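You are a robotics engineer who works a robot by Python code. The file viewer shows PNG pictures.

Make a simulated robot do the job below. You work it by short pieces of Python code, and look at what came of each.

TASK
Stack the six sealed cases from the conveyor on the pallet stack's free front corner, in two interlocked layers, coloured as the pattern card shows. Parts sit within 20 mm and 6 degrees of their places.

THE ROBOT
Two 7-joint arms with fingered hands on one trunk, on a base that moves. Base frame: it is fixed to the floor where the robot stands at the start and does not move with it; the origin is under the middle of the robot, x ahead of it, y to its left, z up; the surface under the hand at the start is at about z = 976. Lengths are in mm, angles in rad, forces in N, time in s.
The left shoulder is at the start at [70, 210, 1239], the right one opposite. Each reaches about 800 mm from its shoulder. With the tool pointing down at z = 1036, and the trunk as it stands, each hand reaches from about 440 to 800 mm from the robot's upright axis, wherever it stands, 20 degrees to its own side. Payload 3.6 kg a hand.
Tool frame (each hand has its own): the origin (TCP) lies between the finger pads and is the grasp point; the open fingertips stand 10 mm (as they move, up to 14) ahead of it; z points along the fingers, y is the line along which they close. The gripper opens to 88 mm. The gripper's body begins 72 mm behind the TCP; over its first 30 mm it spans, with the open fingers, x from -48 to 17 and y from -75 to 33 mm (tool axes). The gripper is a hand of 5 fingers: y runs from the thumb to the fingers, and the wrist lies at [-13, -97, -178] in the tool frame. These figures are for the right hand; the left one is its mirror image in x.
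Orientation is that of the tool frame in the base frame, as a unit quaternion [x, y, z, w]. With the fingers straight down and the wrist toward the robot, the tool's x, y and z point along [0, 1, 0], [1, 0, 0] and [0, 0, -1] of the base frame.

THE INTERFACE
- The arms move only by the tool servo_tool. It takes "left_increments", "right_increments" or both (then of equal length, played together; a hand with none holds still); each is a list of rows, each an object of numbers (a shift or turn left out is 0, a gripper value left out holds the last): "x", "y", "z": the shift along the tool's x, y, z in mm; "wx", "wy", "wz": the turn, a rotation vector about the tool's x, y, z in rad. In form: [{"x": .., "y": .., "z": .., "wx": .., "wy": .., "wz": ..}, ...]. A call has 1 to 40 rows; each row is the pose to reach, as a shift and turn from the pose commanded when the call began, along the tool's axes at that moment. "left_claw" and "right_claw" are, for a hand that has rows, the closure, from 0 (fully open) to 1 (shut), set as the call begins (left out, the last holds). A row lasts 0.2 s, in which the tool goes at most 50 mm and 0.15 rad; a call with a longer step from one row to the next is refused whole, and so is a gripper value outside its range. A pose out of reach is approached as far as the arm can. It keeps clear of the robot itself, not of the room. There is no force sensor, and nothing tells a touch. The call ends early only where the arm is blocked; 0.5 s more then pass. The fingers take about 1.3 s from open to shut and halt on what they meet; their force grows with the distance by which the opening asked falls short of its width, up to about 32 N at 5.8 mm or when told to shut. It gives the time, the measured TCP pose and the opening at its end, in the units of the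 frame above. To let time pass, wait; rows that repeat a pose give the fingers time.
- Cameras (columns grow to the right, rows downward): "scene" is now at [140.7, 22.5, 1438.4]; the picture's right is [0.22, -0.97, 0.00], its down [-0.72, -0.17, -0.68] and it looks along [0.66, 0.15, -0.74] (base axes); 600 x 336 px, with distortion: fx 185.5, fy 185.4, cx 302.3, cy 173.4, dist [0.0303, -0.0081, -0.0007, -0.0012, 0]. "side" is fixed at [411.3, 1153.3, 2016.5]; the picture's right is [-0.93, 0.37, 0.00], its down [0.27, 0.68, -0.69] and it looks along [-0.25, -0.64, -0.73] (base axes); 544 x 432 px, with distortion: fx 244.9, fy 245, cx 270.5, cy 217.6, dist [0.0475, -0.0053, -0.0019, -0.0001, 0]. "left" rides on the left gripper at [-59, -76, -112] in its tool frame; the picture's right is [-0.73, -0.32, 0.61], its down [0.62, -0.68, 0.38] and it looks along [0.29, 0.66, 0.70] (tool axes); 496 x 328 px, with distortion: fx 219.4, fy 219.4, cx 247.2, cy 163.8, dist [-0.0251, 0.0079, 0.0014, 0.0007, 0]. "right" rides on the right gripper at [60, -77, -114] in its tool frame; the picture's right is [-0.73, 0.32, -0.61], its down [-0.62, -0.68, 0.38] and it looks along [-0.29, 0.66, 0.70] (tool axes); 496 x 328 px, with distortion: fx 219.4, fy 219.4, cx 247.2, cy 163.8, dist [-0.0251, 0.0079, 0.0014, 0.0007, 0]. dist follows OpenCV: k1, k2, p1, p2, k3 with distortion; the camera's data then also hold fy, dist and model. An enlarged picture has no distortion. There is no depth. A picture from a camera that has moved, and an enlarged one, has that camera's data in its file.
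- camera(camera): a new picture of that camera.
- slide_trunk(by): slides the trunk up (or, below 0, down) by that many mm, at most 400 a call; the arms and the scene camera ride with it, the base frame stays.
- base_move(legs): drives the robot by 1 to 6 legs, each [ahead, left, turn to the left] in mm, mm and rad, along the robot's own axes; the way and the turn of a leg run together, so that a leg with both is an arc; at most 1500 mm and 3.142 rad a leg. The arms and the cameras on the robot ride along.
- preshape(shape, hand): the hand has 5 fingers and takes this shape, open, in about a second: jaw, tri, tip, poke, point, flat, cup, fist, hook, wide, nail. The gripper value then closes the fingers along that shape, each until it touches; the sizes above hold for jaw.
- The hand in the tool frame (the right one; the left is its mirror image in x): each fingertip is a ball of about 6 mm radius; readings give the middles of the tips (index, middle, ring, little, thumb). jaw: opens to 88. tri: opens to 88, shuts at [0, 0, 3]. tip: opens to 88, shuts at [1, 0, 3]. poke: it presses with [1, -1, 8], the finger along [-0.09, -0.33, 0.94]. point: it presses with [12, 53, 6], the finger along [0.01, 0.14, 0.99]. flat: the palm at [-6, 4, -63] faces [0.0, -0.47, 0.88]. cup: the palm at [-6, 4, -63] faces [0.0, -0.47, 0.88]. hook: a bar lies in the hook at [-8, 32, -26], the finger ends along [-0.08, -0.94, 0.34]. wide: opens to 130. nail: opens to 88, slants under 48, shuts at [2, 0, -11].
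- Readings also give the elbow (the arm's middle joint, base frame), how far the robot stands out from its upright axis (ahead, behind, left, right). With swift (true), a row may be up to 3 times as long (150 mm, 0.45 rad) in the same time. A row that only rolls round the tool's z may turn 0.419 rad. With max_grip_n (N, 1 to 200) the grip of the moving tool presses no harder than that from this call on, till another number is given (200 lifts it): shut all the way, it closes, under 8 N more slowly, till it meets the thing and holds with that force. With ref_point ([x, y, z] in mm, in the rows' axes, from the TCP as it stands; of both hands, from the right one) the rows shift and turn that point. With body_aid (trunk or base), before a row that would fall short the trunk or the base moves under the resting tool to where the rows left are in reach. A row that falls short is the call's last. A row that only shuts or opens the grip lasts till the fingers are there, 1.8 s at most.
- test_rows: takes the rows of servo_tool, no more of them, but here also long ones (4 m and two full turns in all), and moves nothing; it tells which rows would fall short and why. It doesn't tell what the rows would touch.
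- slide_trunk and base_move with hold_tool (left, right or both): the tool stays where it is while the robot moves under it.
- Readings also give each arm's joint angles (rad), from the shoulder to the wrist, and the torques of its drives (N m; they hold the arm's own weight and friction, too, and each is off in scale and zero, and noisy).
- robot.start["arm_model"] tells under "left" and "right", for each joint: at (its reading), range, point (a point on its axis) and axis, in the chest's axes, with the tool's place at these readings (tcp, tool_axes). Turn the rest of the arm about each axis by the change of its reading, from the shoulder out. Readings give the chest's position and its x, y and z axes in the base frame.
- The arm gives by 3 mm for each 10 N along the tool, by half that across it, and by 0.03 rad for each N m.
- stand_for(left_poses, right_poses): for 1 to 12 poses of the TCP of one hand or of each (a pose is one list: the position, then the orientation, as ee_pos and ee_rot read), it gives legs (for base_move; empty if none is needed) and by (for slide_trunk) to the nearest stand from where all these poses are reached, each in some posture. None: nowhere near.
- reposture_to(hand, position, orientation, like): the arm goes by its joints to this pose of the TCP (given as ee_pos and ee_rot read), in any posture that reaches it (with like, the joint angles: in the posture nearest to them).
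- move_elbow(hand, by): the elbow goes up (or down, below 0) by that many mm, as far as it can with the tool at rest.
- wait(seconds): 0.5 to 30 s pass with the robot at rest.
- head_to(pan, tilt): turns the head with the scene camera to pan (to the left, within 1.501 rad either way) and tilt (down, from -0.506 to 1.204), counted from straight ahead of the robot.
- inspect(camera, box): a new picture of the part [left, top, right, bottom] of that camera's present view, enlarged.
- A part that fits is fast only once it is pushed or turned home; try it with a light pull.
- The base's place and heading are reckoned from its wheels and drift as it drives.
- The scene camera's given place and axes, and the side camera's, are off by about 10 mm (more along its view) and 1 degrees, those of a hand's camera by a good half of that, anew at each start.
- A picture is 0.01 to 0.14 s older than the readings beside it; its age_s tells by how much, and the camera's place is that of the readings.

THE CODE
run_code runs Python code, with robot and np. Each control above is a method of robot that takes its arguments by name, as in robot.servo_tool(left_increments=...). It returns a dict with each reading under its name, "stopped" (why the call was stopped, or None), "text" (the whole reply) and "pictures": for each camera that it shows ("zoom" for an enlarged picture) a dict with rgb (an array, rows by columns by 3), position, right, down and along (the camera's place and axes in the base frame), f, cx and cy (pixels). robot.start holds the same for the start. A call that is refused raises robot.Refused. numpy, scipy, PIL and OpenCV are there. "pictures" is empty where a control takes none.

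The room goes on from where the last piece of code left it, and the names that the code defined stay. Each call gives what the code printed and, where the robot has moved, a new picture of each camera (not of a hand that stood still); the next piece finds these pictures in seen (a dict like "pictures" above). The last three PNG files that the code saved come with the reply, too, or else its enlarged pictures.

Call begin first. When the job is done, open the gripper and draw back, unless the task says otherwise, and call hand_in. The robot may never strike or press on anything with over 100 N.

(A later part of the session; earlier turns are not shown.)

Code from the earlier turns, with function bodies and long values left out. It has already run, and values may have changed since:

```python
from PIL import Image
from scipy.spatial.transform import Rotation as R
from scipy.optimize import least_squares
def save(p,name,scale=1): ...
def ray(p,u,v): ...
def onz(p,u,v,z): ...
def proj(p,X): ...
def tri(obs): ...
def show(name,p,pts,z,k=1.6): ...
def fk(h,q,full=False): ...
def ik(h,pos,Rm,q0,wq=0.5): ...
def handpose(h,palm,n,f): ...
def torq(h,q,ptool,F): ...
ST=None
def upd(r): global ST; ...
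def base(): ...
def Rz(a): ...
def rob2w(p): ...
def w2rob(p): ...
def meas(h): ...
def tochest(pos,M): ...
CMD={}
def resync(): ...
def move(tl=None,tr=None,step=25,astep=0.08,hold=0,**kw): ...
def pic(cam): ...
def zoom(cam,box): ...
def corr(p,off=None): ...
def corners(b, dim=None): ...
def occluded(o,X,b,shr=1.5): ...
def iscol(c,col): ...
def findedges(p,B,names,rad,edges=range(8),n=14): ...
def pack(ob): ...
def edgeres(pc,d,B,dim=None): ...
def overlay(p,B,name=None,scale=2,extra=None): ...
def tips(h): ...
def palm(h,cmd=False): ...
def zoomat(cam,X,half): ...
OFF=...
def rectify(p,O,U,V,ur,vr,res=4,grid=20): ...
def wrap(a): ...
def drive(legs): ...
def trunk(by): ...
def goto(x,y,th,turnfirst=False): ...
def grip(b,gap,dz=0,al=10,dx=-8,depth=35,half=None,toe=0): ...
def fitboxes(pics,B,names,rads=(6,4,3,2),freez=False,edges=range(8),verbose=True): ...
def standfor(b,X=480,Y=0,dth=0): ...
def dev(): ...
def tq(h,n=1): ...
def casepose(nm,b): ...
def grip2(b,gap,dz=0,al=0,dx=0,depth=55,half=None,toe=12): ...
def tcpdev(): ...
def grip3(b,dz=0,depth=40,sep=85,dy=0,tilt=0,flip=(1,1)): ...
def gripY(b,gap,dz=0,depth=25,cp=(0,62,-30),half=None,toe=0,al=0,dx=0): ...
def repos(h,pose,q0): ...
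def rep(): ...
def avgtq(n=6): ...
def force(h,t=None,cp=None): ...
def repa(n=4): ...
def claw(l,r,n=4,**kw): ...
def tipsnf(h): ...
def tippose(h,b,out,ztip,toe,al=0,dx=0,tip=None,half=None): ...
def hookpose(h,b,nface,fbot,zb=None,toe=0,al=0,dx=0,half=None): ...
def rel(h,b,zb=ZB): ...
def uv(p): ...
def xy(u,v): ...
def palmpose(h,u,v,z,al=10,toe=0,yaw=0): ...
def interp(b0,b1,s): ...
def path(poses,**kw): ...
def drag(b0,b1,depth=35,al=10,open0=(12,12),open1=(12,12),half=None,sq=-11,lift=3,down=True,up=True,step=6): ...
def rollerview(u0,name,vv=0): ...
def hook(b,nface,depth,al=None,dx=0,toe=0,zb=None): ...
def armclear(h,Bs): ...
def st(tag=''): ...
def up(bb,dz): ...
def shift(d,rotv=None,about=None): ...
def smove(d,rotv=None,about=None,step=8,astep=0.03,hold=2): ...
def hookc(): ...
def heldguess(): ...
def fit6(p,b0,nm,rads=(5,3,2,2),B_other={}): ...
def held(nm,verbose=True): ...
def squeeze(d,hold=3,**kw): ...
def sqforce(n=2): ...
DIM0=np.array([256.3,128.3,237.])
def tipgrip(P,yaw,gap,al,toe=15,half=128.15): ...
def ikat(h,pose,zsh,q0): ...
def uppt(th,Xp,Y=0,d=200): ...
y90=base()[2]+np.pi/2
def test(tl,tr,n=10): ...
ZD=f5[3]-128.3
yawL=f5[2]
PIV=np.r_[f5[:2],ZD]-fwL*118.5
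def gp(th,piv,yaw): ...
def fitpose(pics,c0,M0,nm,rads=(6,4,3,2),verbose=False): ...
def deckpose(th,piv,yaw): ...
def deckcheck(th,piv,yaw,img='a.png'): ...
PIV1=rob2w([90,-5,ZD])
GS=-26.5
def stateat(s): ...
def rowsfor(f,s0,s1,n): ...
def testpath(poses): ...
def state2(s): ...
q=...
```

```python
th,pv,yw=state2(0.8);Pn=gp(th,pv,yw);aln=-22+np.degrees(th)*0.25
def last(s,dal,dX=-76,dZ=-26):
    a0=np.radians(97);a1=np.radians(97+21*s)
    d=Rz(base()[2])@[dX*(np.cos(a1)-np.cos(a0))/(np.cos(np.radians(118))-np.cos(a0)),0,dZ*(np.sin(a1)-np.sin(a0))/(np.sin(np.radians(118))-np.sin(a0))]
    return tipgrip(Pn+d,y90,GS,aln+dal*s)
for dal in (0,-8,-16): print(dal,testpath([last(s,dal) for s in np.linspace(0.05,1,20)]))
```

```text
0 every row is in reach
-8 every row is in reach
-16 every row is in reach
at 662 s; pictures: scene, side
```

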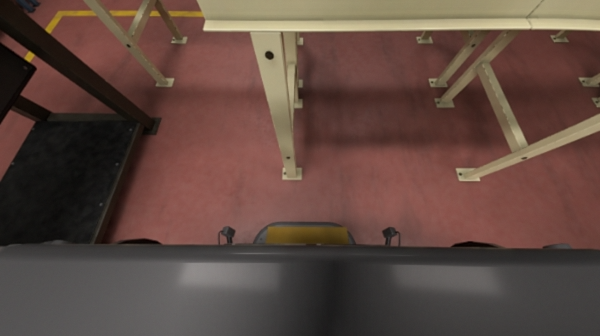

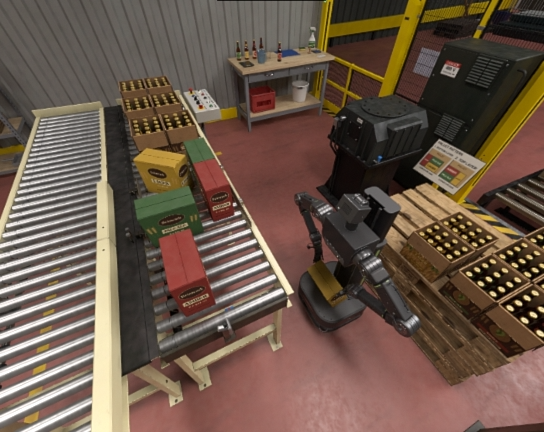

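```python
for s0,s1 in ((0,0.5),(0.5,1.0)):
    ss=list(s0+(s1-s0)*(0.5-0.5*np.cos(np.pi*np.arange(1,10)/9)))+[s1,s1]
    r=path([last(s,-8) for s in ss]);N=sqforce();print(s1,np.round(N,1),tcpdev())
    thm,pv_,tt=deckcheck(np.radians(69+20*s1),PIV1,y90)
    if r['stopped']: break
print(ST['left_joint angles'],ST['right_joint angles'])
```

```text
0.5 [27.4 21.5 13.8] [[0.8, 9.0, -14.4], [0.5, 7.7, -14.3]]
  angle 80.7 pivot [ 89.  -6. 237.] yaw 0.4 tips in case [array([129.,  24.,  71.]), array([-135.,   24.,   66.])] (115, 0.46453643130355887)
1.0 [24.9  8.6 -0.7] [[-5.5, 4.5, -14.7], [6.4, 3.4, -13.8]]
  angle 86.8 pivot [ 83.  -7. 233.] yaw -0.4 tips in case [array([133.,  26.,  65.]), array([-128.,   24.,   66.])] (111, 0.6195191208452432)
[-0.661, 1.052, -0.962, 2.342, -2.815, 0.67, -0.489] [-0.656, 1.124, -0.96, 2.344, -2.779, 0.614, -0.48]
at 670 s; pictures: scene, right, left, side, a.png
```

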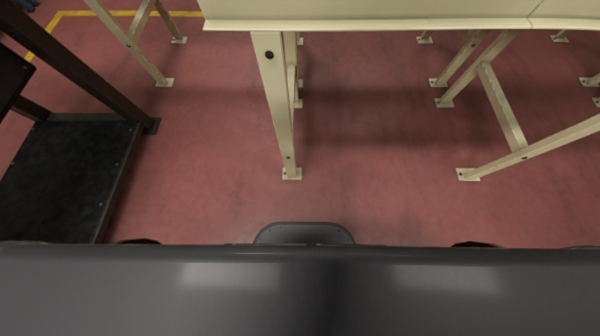

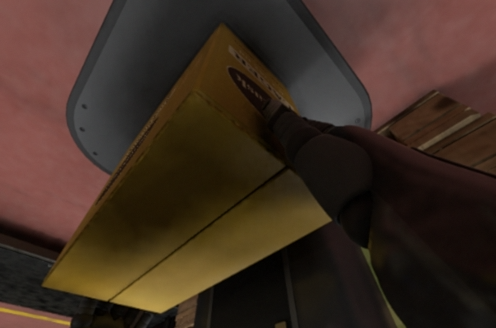

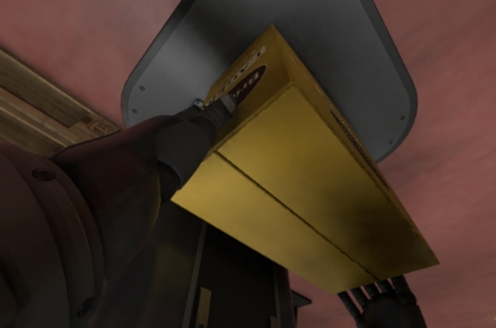

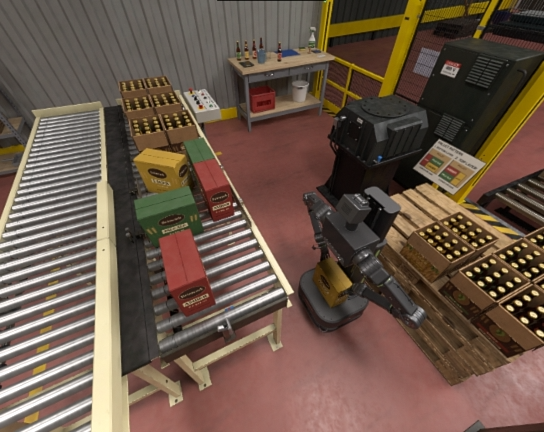

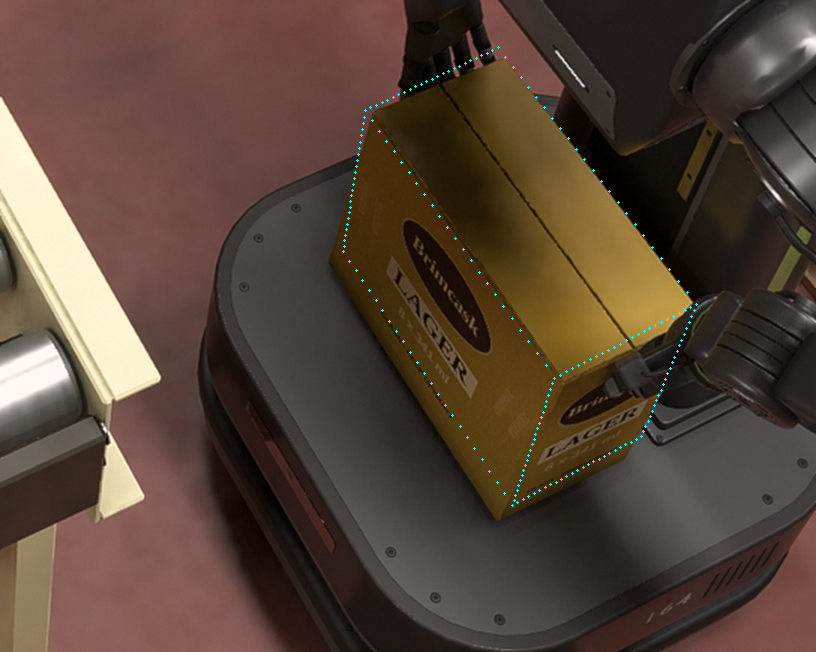

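```python
for d in (-10,-10,-22): r=squeeze(d,hold=2)
resync()
def deckfit(b0,img='a.png',z=False):
    zs=zoomat('side',b0[[0,1,3]]-[0,0,120],45);zs['rs']=2.5;pl=pic('left')
    a=fitboxes([zs],{'L':b0},['L'],rads=(8,5,3,2),edges=range(12),freez=z,verbose=False)['L'];c=fitboxes([pl],{'L':b0},['L'],rads=(10,6,4,3,2),edges=range(12),freez=z,verbose=False)['L']
    print('side',w2rob(a[[0,1,3]]).round(1),round(np.degrees(a[2]-y90),1),'left',w2rob(c[[0,1,3]]).round(1),round(np.degrees(c[2]-y90),1))
    i1=overlay(zs,{'L':a},None,1.3,np.r_[tips('left'),tips('right')]);i2=overlay(pl,{'L':c},None,1.6,tips('right'))
    m=Image.new('RGB',(i1.width+i2.width,max(i1.height,i2.height)));m.paste(i1,(0,0));m.paste(i2,(i1.width,0));m.save(img)
    return a,c
c=rob2w([26,0,0]);a_,c_=deckfit(np.r_[c[:2],y90,ZD+237]);deckfit(c_,z=True)
```

```text
side [ 44.    3.7 479.3] -0.5 left [ 26.8  -3.1 479.3] 0.1
side [ 43.7   3.4 478.3] -0.4 left [ 26.9  -1.6 481.3] -0.1
at 676 s; pictures: scene, right, left, side, a.png
```

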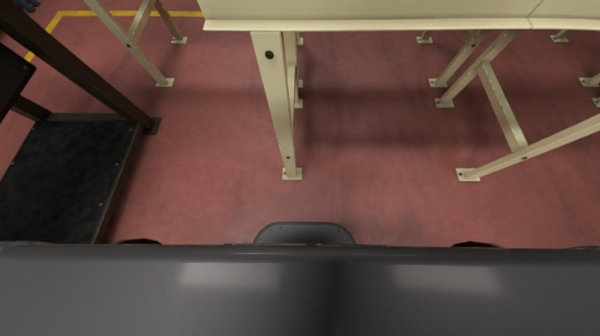

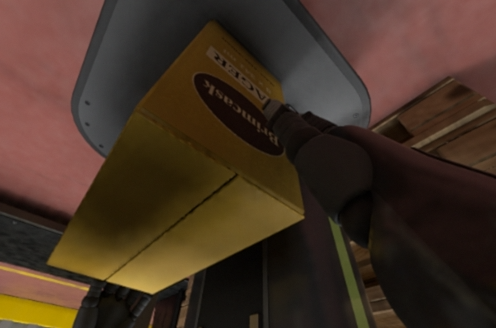

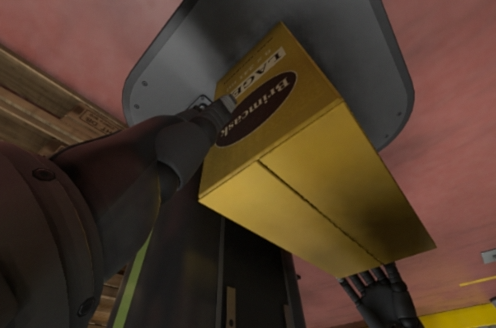

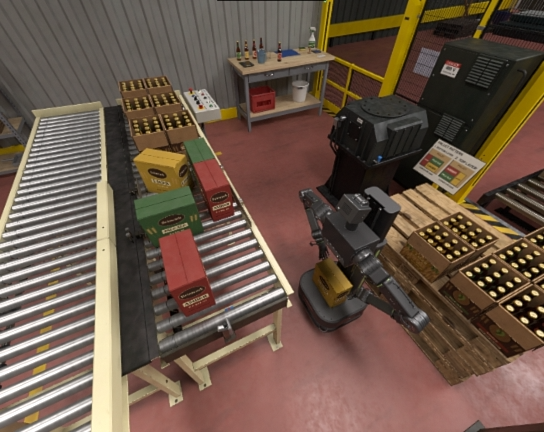

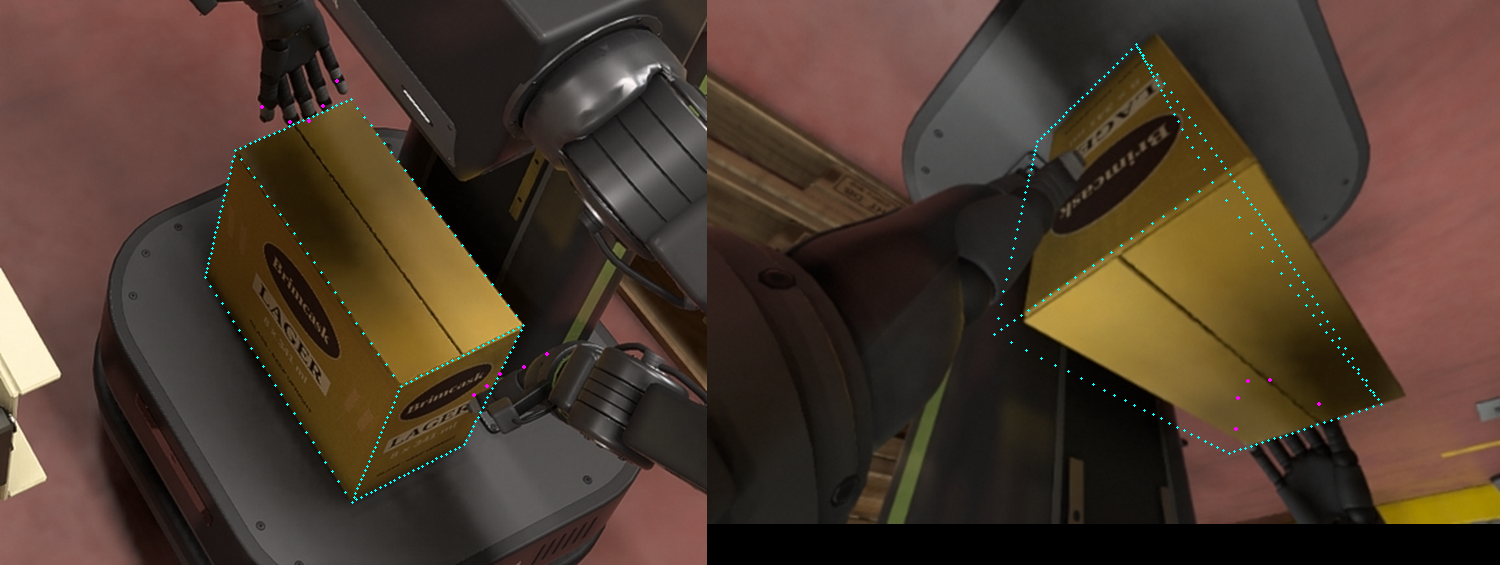

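```python
c=rob2w([45,-4,0]);a_,c_=deckfit(np.r_[c[:2],y90,ZD+237]);a_,c_=deckfit(c_,z=True)
bd=c_.copy()
def rb(X,Y,yaw=0,z=None): c=rob2w([X,Y,0]);return np.r_[c[:2],y90+yaw,ZD+237 if z is None else z]
def lin(t0,t1,n):
    out=[]
    for s in np.arange(1,n+1)/n:
        out.append([None if b_ is None else (a[0]+(b_[0]-a[0])*s,a[1]@R.from_rotvec(R.from_matrix(a[1].T@b_[1]).as_rotvec()*s).as_matrix()) for a,b_ in zip(t0,t1)])
    return out
cur=[CMD['left'],CMD['right']]
g1=grip2(bd,10,depth=165,al=-5,toe=8);g2=grip2(rb(115,-4),0,depth=165,al=0,toe=8);g3=grip2(rb(115,-140),0,depth=165,al=0,toe=8)
print(testpath(lin(cur,g1,8)+lin(g1,g2,8)+lin(g2,g3,8)))
for Y in (-140,-160):
  for al in (10,20):
    hk=hook(rb(115,Y),20,18,al=al)
    hk0=hook(rb(115,Y),30,-60,al=al)
    print(Y,al,testpath([[None,t[1]] for t in lin(cur,g1,4)+lin(g1,g2,4)+lin(g2,g3,4)+lin(g3,hk0,6)+lin(hk0,hk,8)]))
```

```text
side [ 44.    3.7 479.3] -0.5 left [ 44.2  -7.5 479.3] 0.1
side [ 44.    3.8 479.1] -0.4 left [ 44.2  -7.1 479.9] 0.1
every row is in reach
-140 10 every row is in reach
-140 20 every row is in reach
-160 10 every row is in reach
-160 20 every row is in reach
at 676 s; pictures: scene, side, a.png
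```

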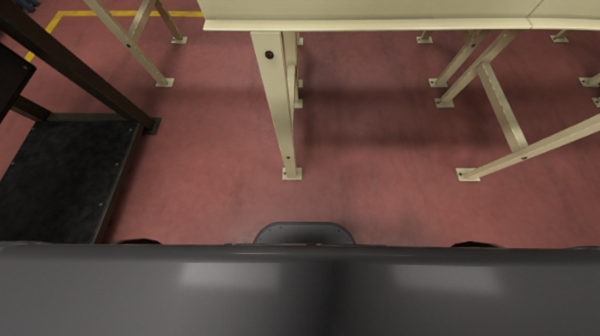

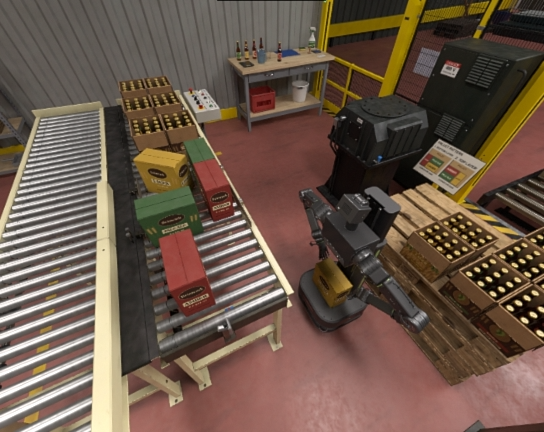

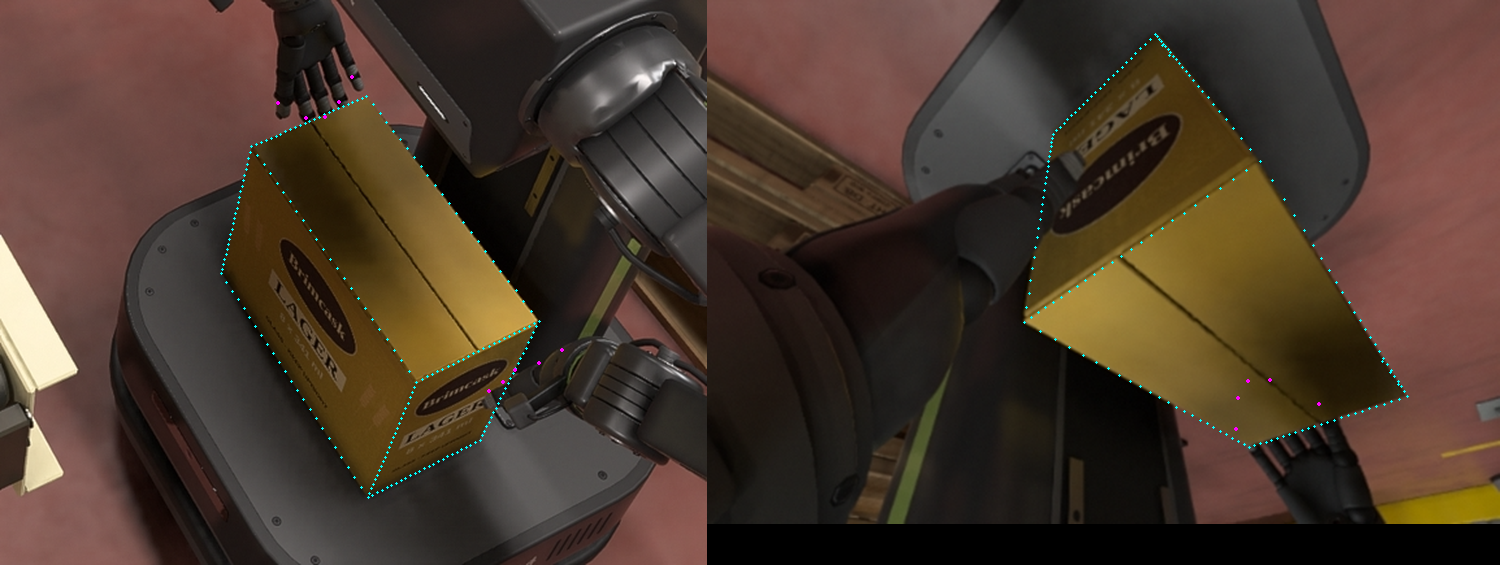

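```python
ZD=242.5;bd[3]=ZD+237
kg=dict(depth=165,toe=8)
resync();move(*grip2(bd,22,al=-5,dz=100,**kg),step=10,hold=1)
move(*grip2(bd,10,al=-5,**kg),step=12,hold=3);resync();move(*grip2(bd,8,al=-5,**kg),hold=3);T0=avgtq(3)
r=move(*grip2(bd,-19,al=-5,**kg),step=5,hold=3);print(np.round(sqforce(),1))
def ease(n): return list(0.5-0.5*np.cos(np.pi*np.arange(1,n+1)/n))+[1,1]
b1=rb(115,-7)
r=path([grip2(interp(bd,b1,s),-19,al=-5+5*s,dz=4,**kg) for s in ease(14)]);print(np.round(sqforce(),1))
a_,c_=deckfit(b1)
if not r['stopped'] and np.linalg.norm(a_[:2]-b1[:2])<25:
    b2=rb(115,-146)
    r=path([grip2(interp(b1,b2,s),-19,al=0,dz=4,**kg) for s in ease(22)]);print(np.round(sqforce(),1))
    move(*grip2(b2,28,al=0,**kg),step=6,hold=2);resync()
    a_,c_=deckfit(rb(112,-140))
print(ST['left_joint angles'],ST['right_joint angles'])
```

```text
[26.8 -4.1 -2.1]
[29.7  0.7  3.3]
side [106.7   0.9 479.5] -0.9 left [111.9  -5.9 479.5] -2.4
[52.7 25.   5.1]
side [ 111.6 -131.6  479.5] 0.1 left [ 114.1 -136.8  479.5] 0.6
[-0.59, 0.325, -0.656, 1.868, -2.737, 0.869, -1.091] [-0.199, 1.267, -1.19, 1.735, -1.063, 0.234, -2.096]
at 699 s; pictures: scene, right, left, side, a.png
```

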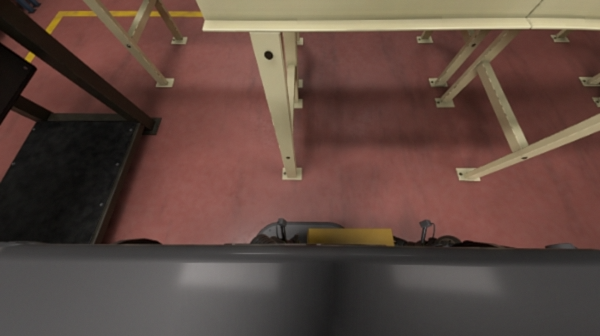

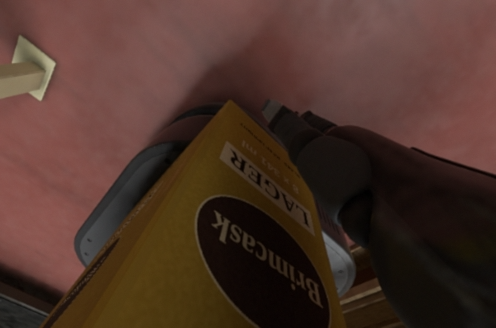

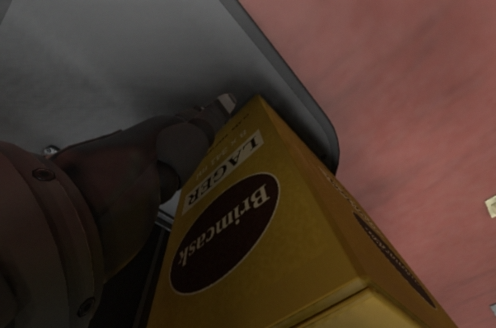

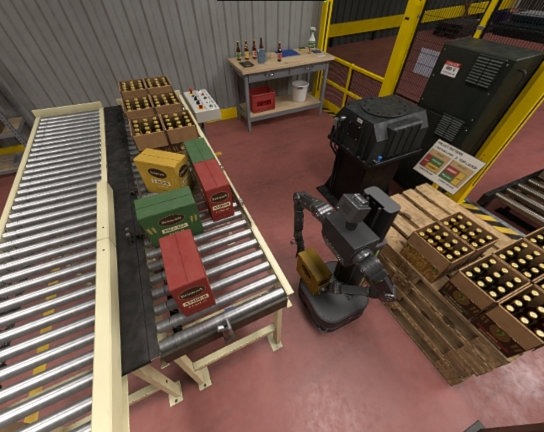

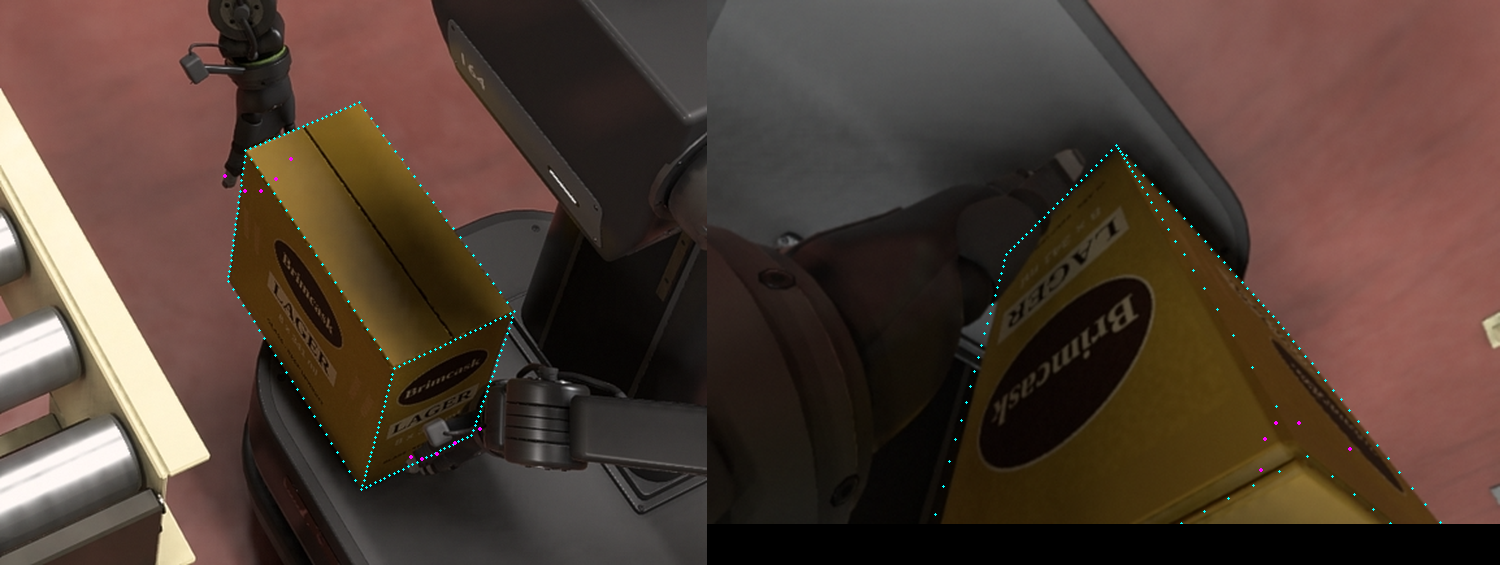

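```python
AL=16
def hook4(b,nface,depth,toe=0,zb=None): return hook(b,nface,depth,al=16,dx=3.5,toe=toe,zb=zb)
bd=rb(113,-141)
resync();t=hook4(bd,(48,62),(-60,-60));print(testpath(lin([CMD['left'],CMD['right']],t,10)))
move(*t,step=12,astep=0.05,hold=1)
upd(robot.preshape(shape='cup',hand='left'));upd(robot.preshape(shape='cup',hand='right'))
for c in (0.8,0.83,0.86):
    claw(0.3,c,8,max_grip_n=200);print(c,tipsnf('right'))
claw(0.3,0.6,4);claw(0.3,0.82,8);print(tipsnf('right'));resync()
t=hook4(bd,(30,55),(-45,32));t2=hook4(bd,(24,25),(-45,30));print(testpath(lin([CMD['left'],CMD['right']],t,10)+lin(t,t2,6)))
r=move(*t,step=10,hold=2);resync()
r=move(*t2,step=5,hold=3);print(tcpdev(),rel('right',bd,ZD),rel('left',bd,ZD))
print(ST['left_joint angles'],ST['right_joint angles'])
a_,c_=deckfit(bd)
```

```text
left hand would fall short: row 6, 7, 8, 9, 10 (row 6: the arm would meet the robot's body; short by 3.0 mm and 0.035 rad; another posture of the arm reaches the last pose; with body_aid the robot looks for a place from which the rows are in reach)
0.8 [[19, 76, 26], [-2, 84, 30], [-22, 76, 28], [-42, 56, 23], [50, 41, 15]]
0.83 [[18, 74, 28], [-2, 83, 30], [-23, 75, 30], [-42, 56, 24], [50, 41, 15]]
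0.86 [[17, 73, 30], [-2, 81, 33], [-24, 74, 31], [-41, 55, 25], [52, 42, 15]]
[[19, 75, 29], [-2, 83, 30], [-24, 75, 29], [-42, 55, 24], [50, 42, 16]]
left hand would fall short: row 1, 2, 3, 4, 5, 6, 7, 8, 9, 10, 11, 12, 13, 14, 15, 16 (row 1: the arm would meet the robot's body; short by 3.0 mm and 0.017 rad; another posture of the arm reaches the last pose; with body_aid the robot looks for a place from which the rows are in reach)
[[-10.7, -11.9, -33.0], [22.1, -46.0, -54.9]] [[32, 21, -52], [14, 20, -39], [-9, 21, -42], [-32, 27, -58], [56, 36, -90]] [[32, 36, -70], [11, 34, -57], [-13, 35, -63], [-36, 37, -81], [56, 32, -118]]
[-0.815, -0.021, -0.346, 1.822, -2.857, 0.824, -1.571] [-0.518, 1.063, -0.84, 1.59, -1.031, 0.094, -2.44]
side [ 111.5 -131.6  479.5] 0.2 left [ 166.2 -147.2  479.5] 22.9
at 716 s; pictures: scene, right, left, side, a.png
```

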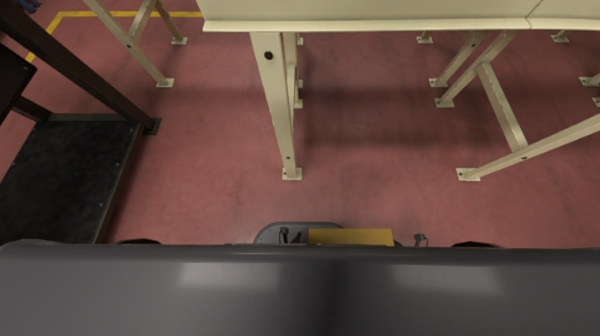

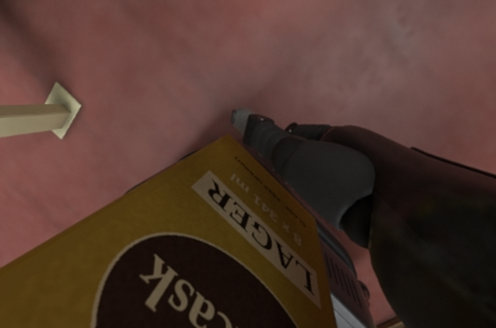

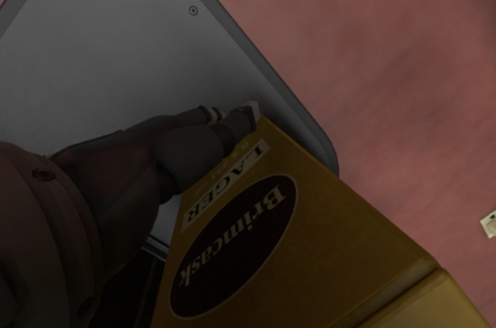

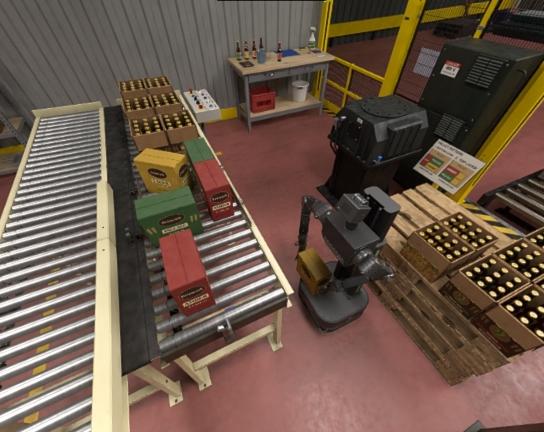

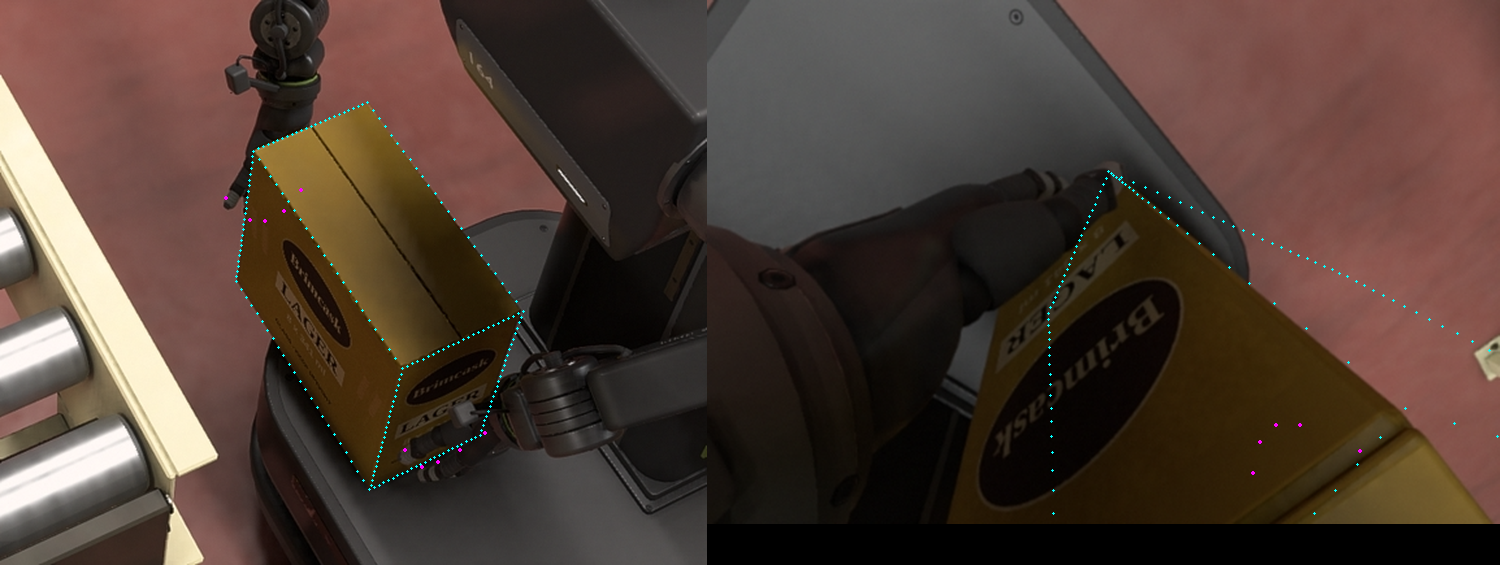

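```python
print(r['text'][:300])
class Abort(Exception): pass
LOG=[]
def path(poses,check=True,**kw):
    out=None
    for i0 in range(0,len(poses),40):
        ch=poses[i0:i0+40];args={}
        for k,h in enumerate(('left','right')):
            if ch[0][k] is None: continue
            p,M=CMD[h]
            args[h+'_increments']=[dict(zip(('x','y','z','wx','wy','wz'),map(float,np.r_[M.T@(t[k][0]-p),R.from_matrix(M.T@t[k][1]).as_rotvec()]))) for t in ch]
        if check:
            tx=robot.test_rows(**args)['text']
            if not tx.startswith('every row is in reach'): raise Abort('not moved: '+tx.split('\nleft fingertips')[0][:600])
        out=upd(robot.servo_tool(**args,**kw))
        for k,h in enumerate(('left','right')):
            if ch[0][k] is not None: CMD[h]=(np.array(ch[-1][k][0]),ch[-1][k][1])
        if out['stopped'] or 'short' in out['text']:
            resync();raise Abort('ended early: '+str(out['stopped'])+' | '+' '.join(l for l in out['text'].split('\n') if 'short' in l))
    return out
def move(tl=None,tr=None,step=25,astep=0.08,hold=0,**kw):
    n=1
    for h,t in (('left',tl),('right',tr)):
        if t is None: continue
        p,M=CMD[h];n=max(n,int(np.ceil(np.linalg.norm(t[0]-p)/step)),int(np.ceil(np.linalg.norm(R.from_matrix(M.T@t[1]).as_rotvec())/astep)))
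    n=min(n,40-hold);ps=lin([CMD['left'],CMD['right']],[tl,tr],n)
    return path(ps+[ps[-1]]*hold,**kw)
resync();Ry=Rz(base()[2])
move((CMD['left'][0]+Ry@[30,210,40],CMD['left'][1]),(CMD['right'][0]+Ry@[30,-70,40],CMD['right'][1]),step=15,hold=1);resync()
print(ST['left_joint angles'],ST['right_joint angles'])
# plan: joint paths on the flipped branch
zsh=ST['chest position'][2]
for Y in (-141,-70,0,70,141):
    print(Y,*ikat('right',hook4(rb(113,Y),20,20)[1],zsh,[-0.5,0.7,-0.7,1.5,0.5,-0.4,1.8]))
for X,Z in ((200,100),(350,200),(480,300),(600,350)):
    print(X,Z,*ikat('right',hook4(rb(X,0,z=ZD+237+Z),20,20)[1],zsh,[0.3,0.8,-1.2,1.8,0.8,-0.6,2.3]))
```

```text
t: 716.2
left_ee_pos: [-240.1, 469.3, 372.8]
left_ee_rot: [-0.001, 0.837, -0.54, 0.082]
left_grip_width: 41.1
left_shape: cup
left_fingertips: [[-14.4, 75.9, -16.3], [8.3, 84.2, -11.1], [30.8, 76.8, -15.3], [51.4, 58.5, -26.4], [-44.5, 33.9, -29.9]]
left_joint angles: [-0.815, -0.021, -0.346, 1.822,
[-0.866, 0.705, -0.175, 2.004, -2.203, 0.721, -1.511] [-0.724, 1.185, -0.506, 1.606, -0.873, 0.288, -2.557]
-141 [-0.56  0.72 -0.6   1.35  1.76 -0.21  0.73] 0.0 0.59 [ -41. -403.  708.] [  61. -346.  439.]
-70 [-0.54  0.64 -0.69  1.43  0.83 -0.17  1.64] 0.0 0.62 [ -45. -379.  692.] [  60. -275.  439.]
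0 [-0.59  0.42 -0.58  1.45  0.51 -0.3   1.75] 0.0 0.56 [ -72. -322.  673.] [  60. -205.  439.]
70 [-0.59  0.23 -0.57  1.42  0.24 -0.35  1.86] 0.0 0.56 [ -80. -267.  660.] [  60. -135.  439.]
141 [-0.56  0.06 -0.61  1.32 -0.02 -0.37  2.03] 0.0 0.46 [ -74. -215.  651.] [ 60. -64. 439.]
200 100 [-0.56  0.55 -0.51  1.91  0.41 -0.69  2.  ] 0.0 0.59 [ -55. -360.  684.] [ 147. -205.  539.]
350 200 [ 0.    0.75 -0.72  2.02  0.66 -1.    2.29] 0.0 0.42 [  91. -406.  687.] [ 297. -204.  639.]
480 300 [ 0.85  0.85 -1.26  1.86  1.11 -0.95  2.45] 0.0 0.46 [ 241. -425.  786.] [ 427. -204.  739.]
600 350 [ 1.26  0.65 -1.52  1.38  1.54 -0.91  2.17] 0.0 0.51 [ 317. -375.  848.] [ 547. -204.  789.]
at 720 s; pictures: scene, right, left, side
```

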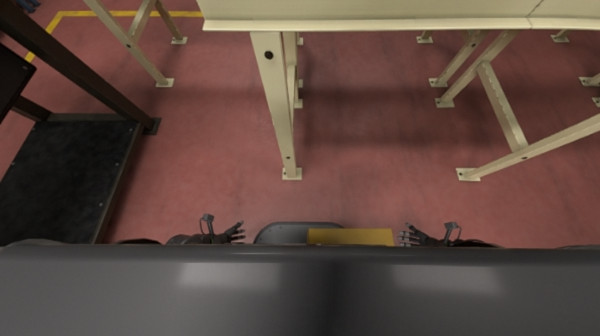

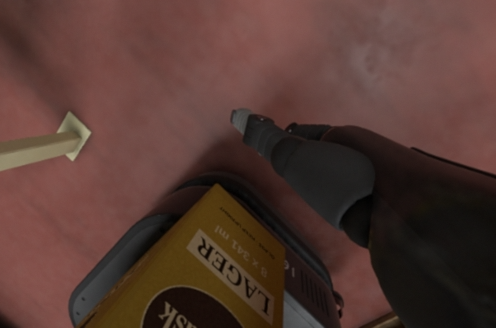

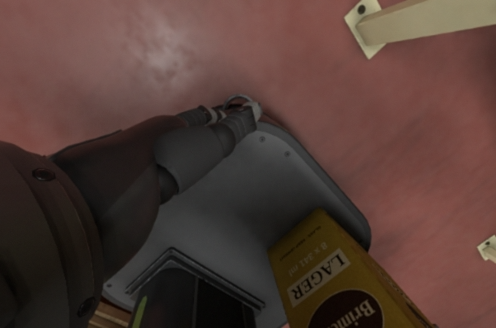

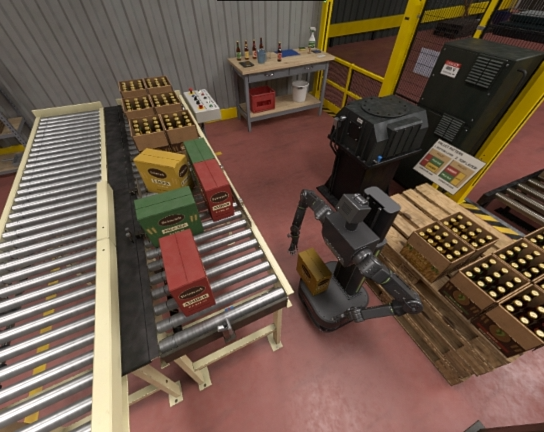

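```python
def fkw(h,q):
    p,M=fk(h,q);C=np.array(ST['chest axes'],float);return np.array(ST['chest position'])+C.T@p,C.T@M
def toq(h,q):
    p,M=fkw(h,q);upd(robot.reposture_to(hand=h,position=p.tolist(),orientation=R.from_matrix(M).as_quat().tolist(),like=[float(x) for x in q]));CMD[h]=meas(h);print(h,ST[h+'_joint angles'],w2rob(CMD[h][0]).round(0))
qa={'right':[-0.35,0.95,-0.35,1.35,-1.3,0.08,-2.0],'left':[-0.35,0.75,-0.25,1.35,-2.0,0.08,-1.5]}
qb={'right':[-0.35,0.95,-0.35,1.35,1.6,-0.15,0.9],'left':[-0.35,0.75,-0.25,1.35,0.9,-0.15,1.5]}
for h in ('right','left'): print(h,w2rob(fkw(h,qa[h])[0]),w2rob(fkw(h,qb[h])[0]),w2rob(meas(h)[0]))
```

```text
right [ 383.13 -434.97  399.54] [ 362.55 -421.52  382.3 ] [ 151.47 -334.05  379.9 ]
left [391.86 395.1  383.25] [375.39 390.08 364.97] [152.98 186.33 413.  ]
at 720 s; pictures: none, as the robot has not moved
```

```python
p=corr(pic('scene'));print(w2rob(onz(p,467,174,0)),w2rob(onz(p,292,173,0)),w2rob(onz(p,150,125,0)),w2rob(onz(p,105,240,0)))
for h in ('right','left'):
    qa[h][0]=qb[h][0]=-0.55
    print(h,w2rob(fkw(h,qa[h])[0]),w2rob(fkw(h,qb[h])[0]))
toq('right',qa['right']);toq('right',qb['right']);toq('left',qa['left']);toq('left',qb['left'])
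resync()
t=hook4(bd,(110,110),(-80,-60));t2=hook4(bd,(30,55),(-45,32));t3=hook4(bd,(24,25),(-45,30))
print(testpath(lin([CMD['left'],CMD['right']],t,16)+lin(t,t2,8)+lin(t2,t3,4)))
```

```text
[ 543.06 -986.17    0.  ] [543.83  81.89   0.  ] [ 890.56 1065.81    0.  ] [ 146.91 1083.11    0.  ]
right [ 272.61 -434.67  347.24] [ 249.02 -421.22  334.44]
left [277.49 395.42 329.82] [257.72 390.39 315.18]
right [-0.553, 0.927, -0.319, 1.337, -1.306, 0.105, -2.023] [ 273. -435.  347.]
right [-0.571, 0.929, -0.298, 1.349, 1.62, -0.182, 0.857] [ 249. -421.  337.]
left [-0.571, 0.721, -0.199, 1.368, -2.009, 0.113, -1.534] [278. 395. 331.]
left [-0.571, 0.717, -0.194, 1.368, 0.916, -0.185, 1.44] [259. 390. 317.]
every row is in reach
at 729 s; pictures: scene, right, left, side
```

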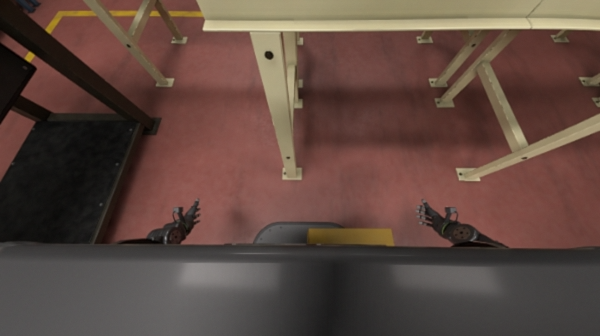

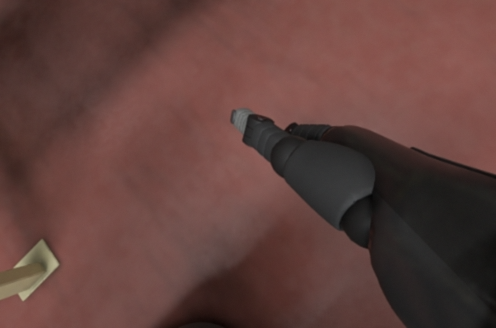

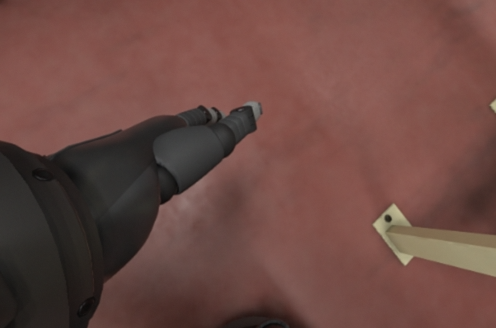

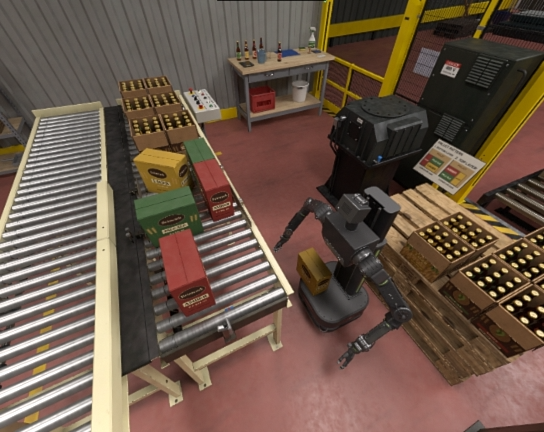

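```python
move(*t,step=20,hold=1);resync();move(*t2,step=10,hold=2);resync();move(*t3,step=5,hold=3)
def fdev():
    out=[]
    for h in ('left','right'):
        d=meas(h)[0]-CMD[h][0];out.append(-(Rz(-base()[2])@d)/0.37)
    return np.round(out,0).tolist()
print(fdev(),rel('right',bd,ZD),rel('left',bd,ZD));print(ST['left_joint angles'],ST['right_joint angles'])
def rolled(poses,ang,about):
    Rm=R.from_rotvec(Rz(base()[2])@[ang,0,0]).as_matrix();return [(about+Rm@(p-about),Rm@M) for p,M in poses]
def deckdrag(Y,ang,nf=(12,12),dep=(-45,14)):
    b_=rb(113,Y);return rolled(hook4(b_,nf,dep),-ang,rob2w([113,min(Y+128,222),ZD]))
seq=lin([CMD['left'],CMD['right']],deckdrag(-141,0),2)+[deckdrag(-141,a) for a in (0.06,0.12,0.18)]+[deckdrag(Y,0.19) for Y in np.linspace(-120,145,12)]
lastp=deckdrag(145,0.19,(24,12),(30,14))
seq+=lin(seq[-1],[deckdrag(145,0.19,(55,12),(-45,14))[0],seq[-1][1]],2)+[deckdrag(145,0.19,(55,12),(d,14)) for d in (-20,5,30)]+[lastp]
fin=hook4(rb(113,145,z=ZD+237+55),12,14);seq+=lin(lastp,fin,4);fin2=hook4(rb(250,0,z=ZD+237+130),12,14);seq+=lin(fin,fin2,6)
print(len(seq),testpath(seq))
a_,c_=deckfit(bd)
save(zoomat('right',tips('right')[0],130),'b.png',1.5)
```

```text
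[[1.0, -2.0, -1.0], [2.0, 1.0, 0.0]] [[31, -4, 16], [13, -5, 30], [-10, -4, 28], [-33, 2, 13], [53, 10, -24]] [[36, 17, -49], [16, 16, -34], [-7, 16, -36], [-33, 18, -51], [53, 10, -98]]
[-0.709, 0.101, -0.59, 1.663, -0.052, -0.564, 2.007] [-0.607, 0.606, -0.408, 1.279, 1.669, -0.347, 0.665]
33 right hand would fall short: row 2, 3, 15 (row 2: the arm would meet the robot's body; short by 6.0 mm and 0.0 rad; another posture of the arm reaches the last pose; with body_aid the robot looks for a place from which the rows are in reach)
side [ 111.2 -131.6  479.5] 0.1 left [ 107.  -123.4  479.5] 9.8
at 739 s; pictures: scene, right, left, side, a.png, b.png
```

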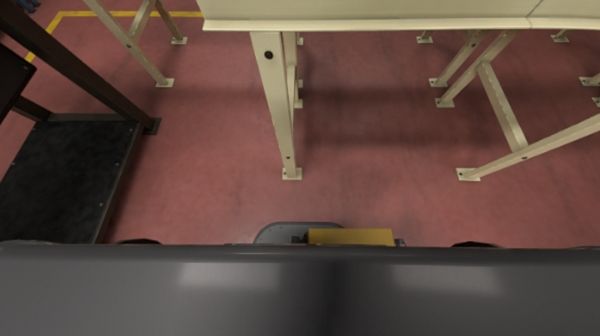

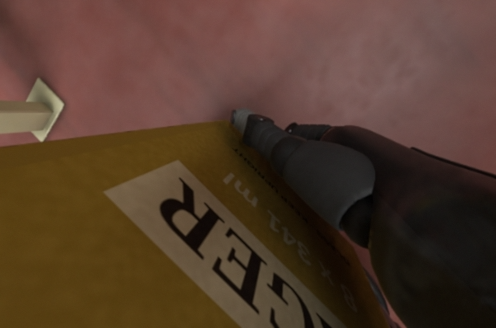

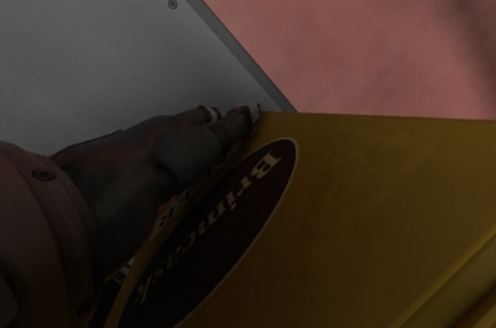

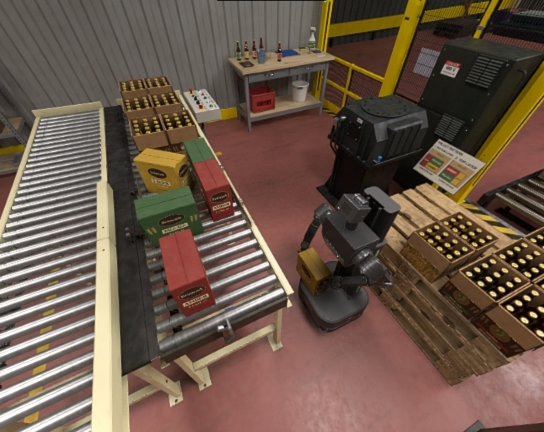

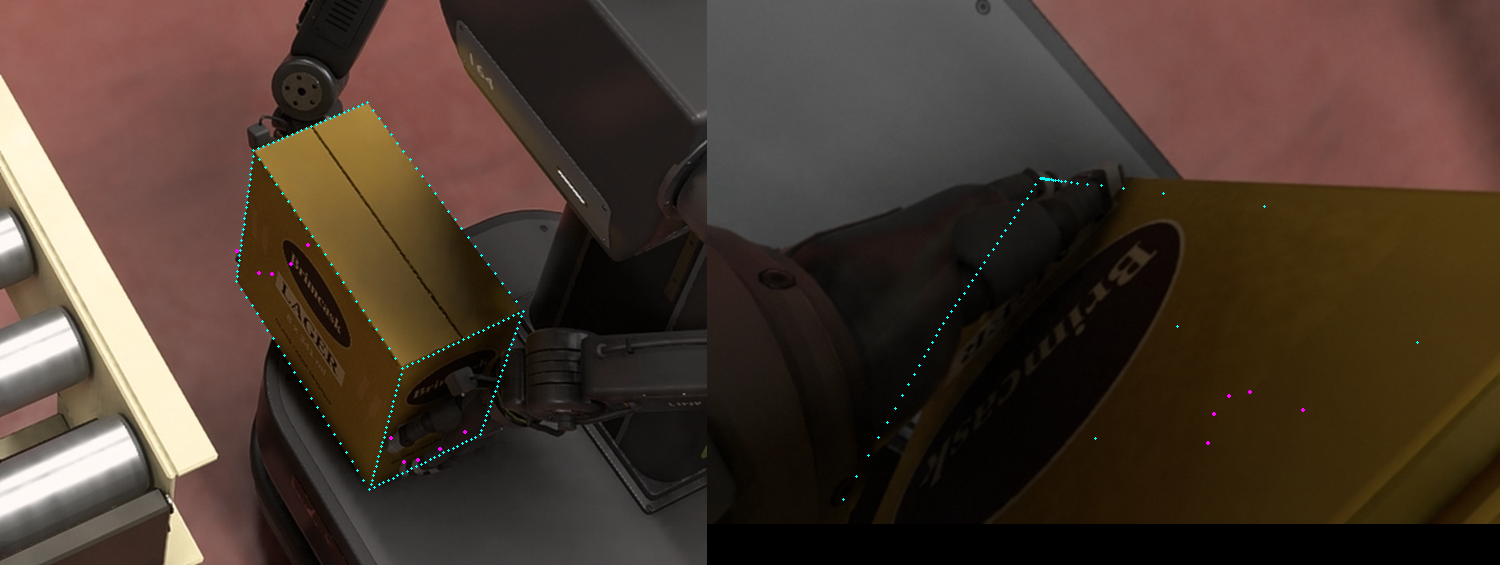

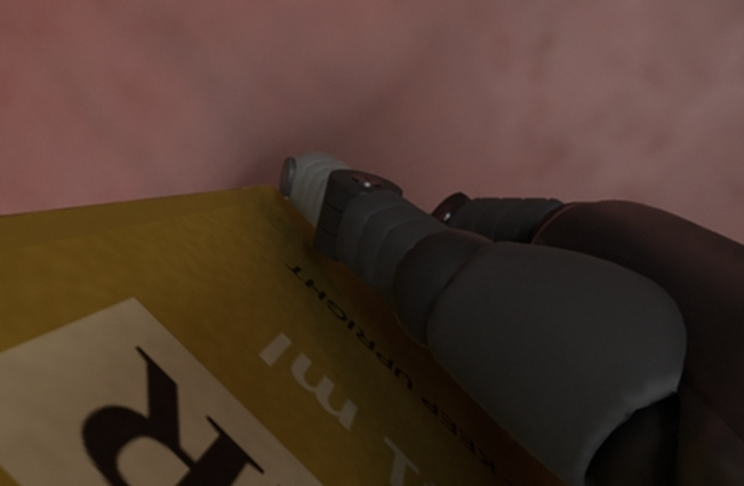

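```python
def deckdrag(Y,ang,nf=(12,12),dep=(-45,14),X=113):
    b_=rb(X,Y);return rolled(hook4(b_,nf,dep),-ang,rob2w([X,min(Y+128,222),ZD]))
def plan(Y0,ang,X1,Y1):
    seq=lin([CMD['left'],CMD['right']],deckdrag(Y0,0,(12,20),(-45,30)),2)+[deckdrag(Y0,0)]+[deckdrag(Y0,a) for a in np.linspace(0,ang,5)[1:]]
    seq+=[deckdrag(Y,ang,X=113+(X1-113)*min(1,(i+1)/5)) for i,Y in enumerate(np.linspace(Y0,Y1,13)[1:])]
    n1=len(seq)
    seq+=[deckdrag(Y1,ang,(55,12),(d,14),X1) for d in (-45,-20,5,30)]+[deckdrag(Y1,ang,(24,12),(30,14),X1),deckdrag(Y1,ang,(12,12),(14,14),X1)]
    fin=hook4(rb(X1,Y1,z=ZD+237+65),12,14);seq+=lin(seq[-1],fin,4);fin2=hook4(rb(250,0,z=ZD+237+130),12,14);seq+=lin(fin,fin2,6)
    return n1,len(seq),testpath(seq)
for a in ((-155,0.19,113,155),(-155,0.24,113,155),(-155,0.24,130,150),(-155,0.28,130,150),(-155,0.21,135,150)): print(a,plan(*a))
```

```text
(-155, 0.19, 113, 155) (19, 35, "right hand would fall short: row 18 (row 18: the arm would meet the robot's body; short by 16.0 mm and 0.0 rad; another posture of the arm reaches the last pose; with body_aid the robot looks for a place from which the rows are in reach)")
(-155, 0.24, 113, 155) (19, 35, 'every row is in reach')
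(-155, 0.24, 130, 150) (19, 35, 'every row is in reach')
(-155, 0.28, 130, 150) (19, 35, 'every row is in reach')
(-155, 0.21, 135, 150) (19, 35, 'every row is in reach')
at 739 s; pictures: scene, side
```

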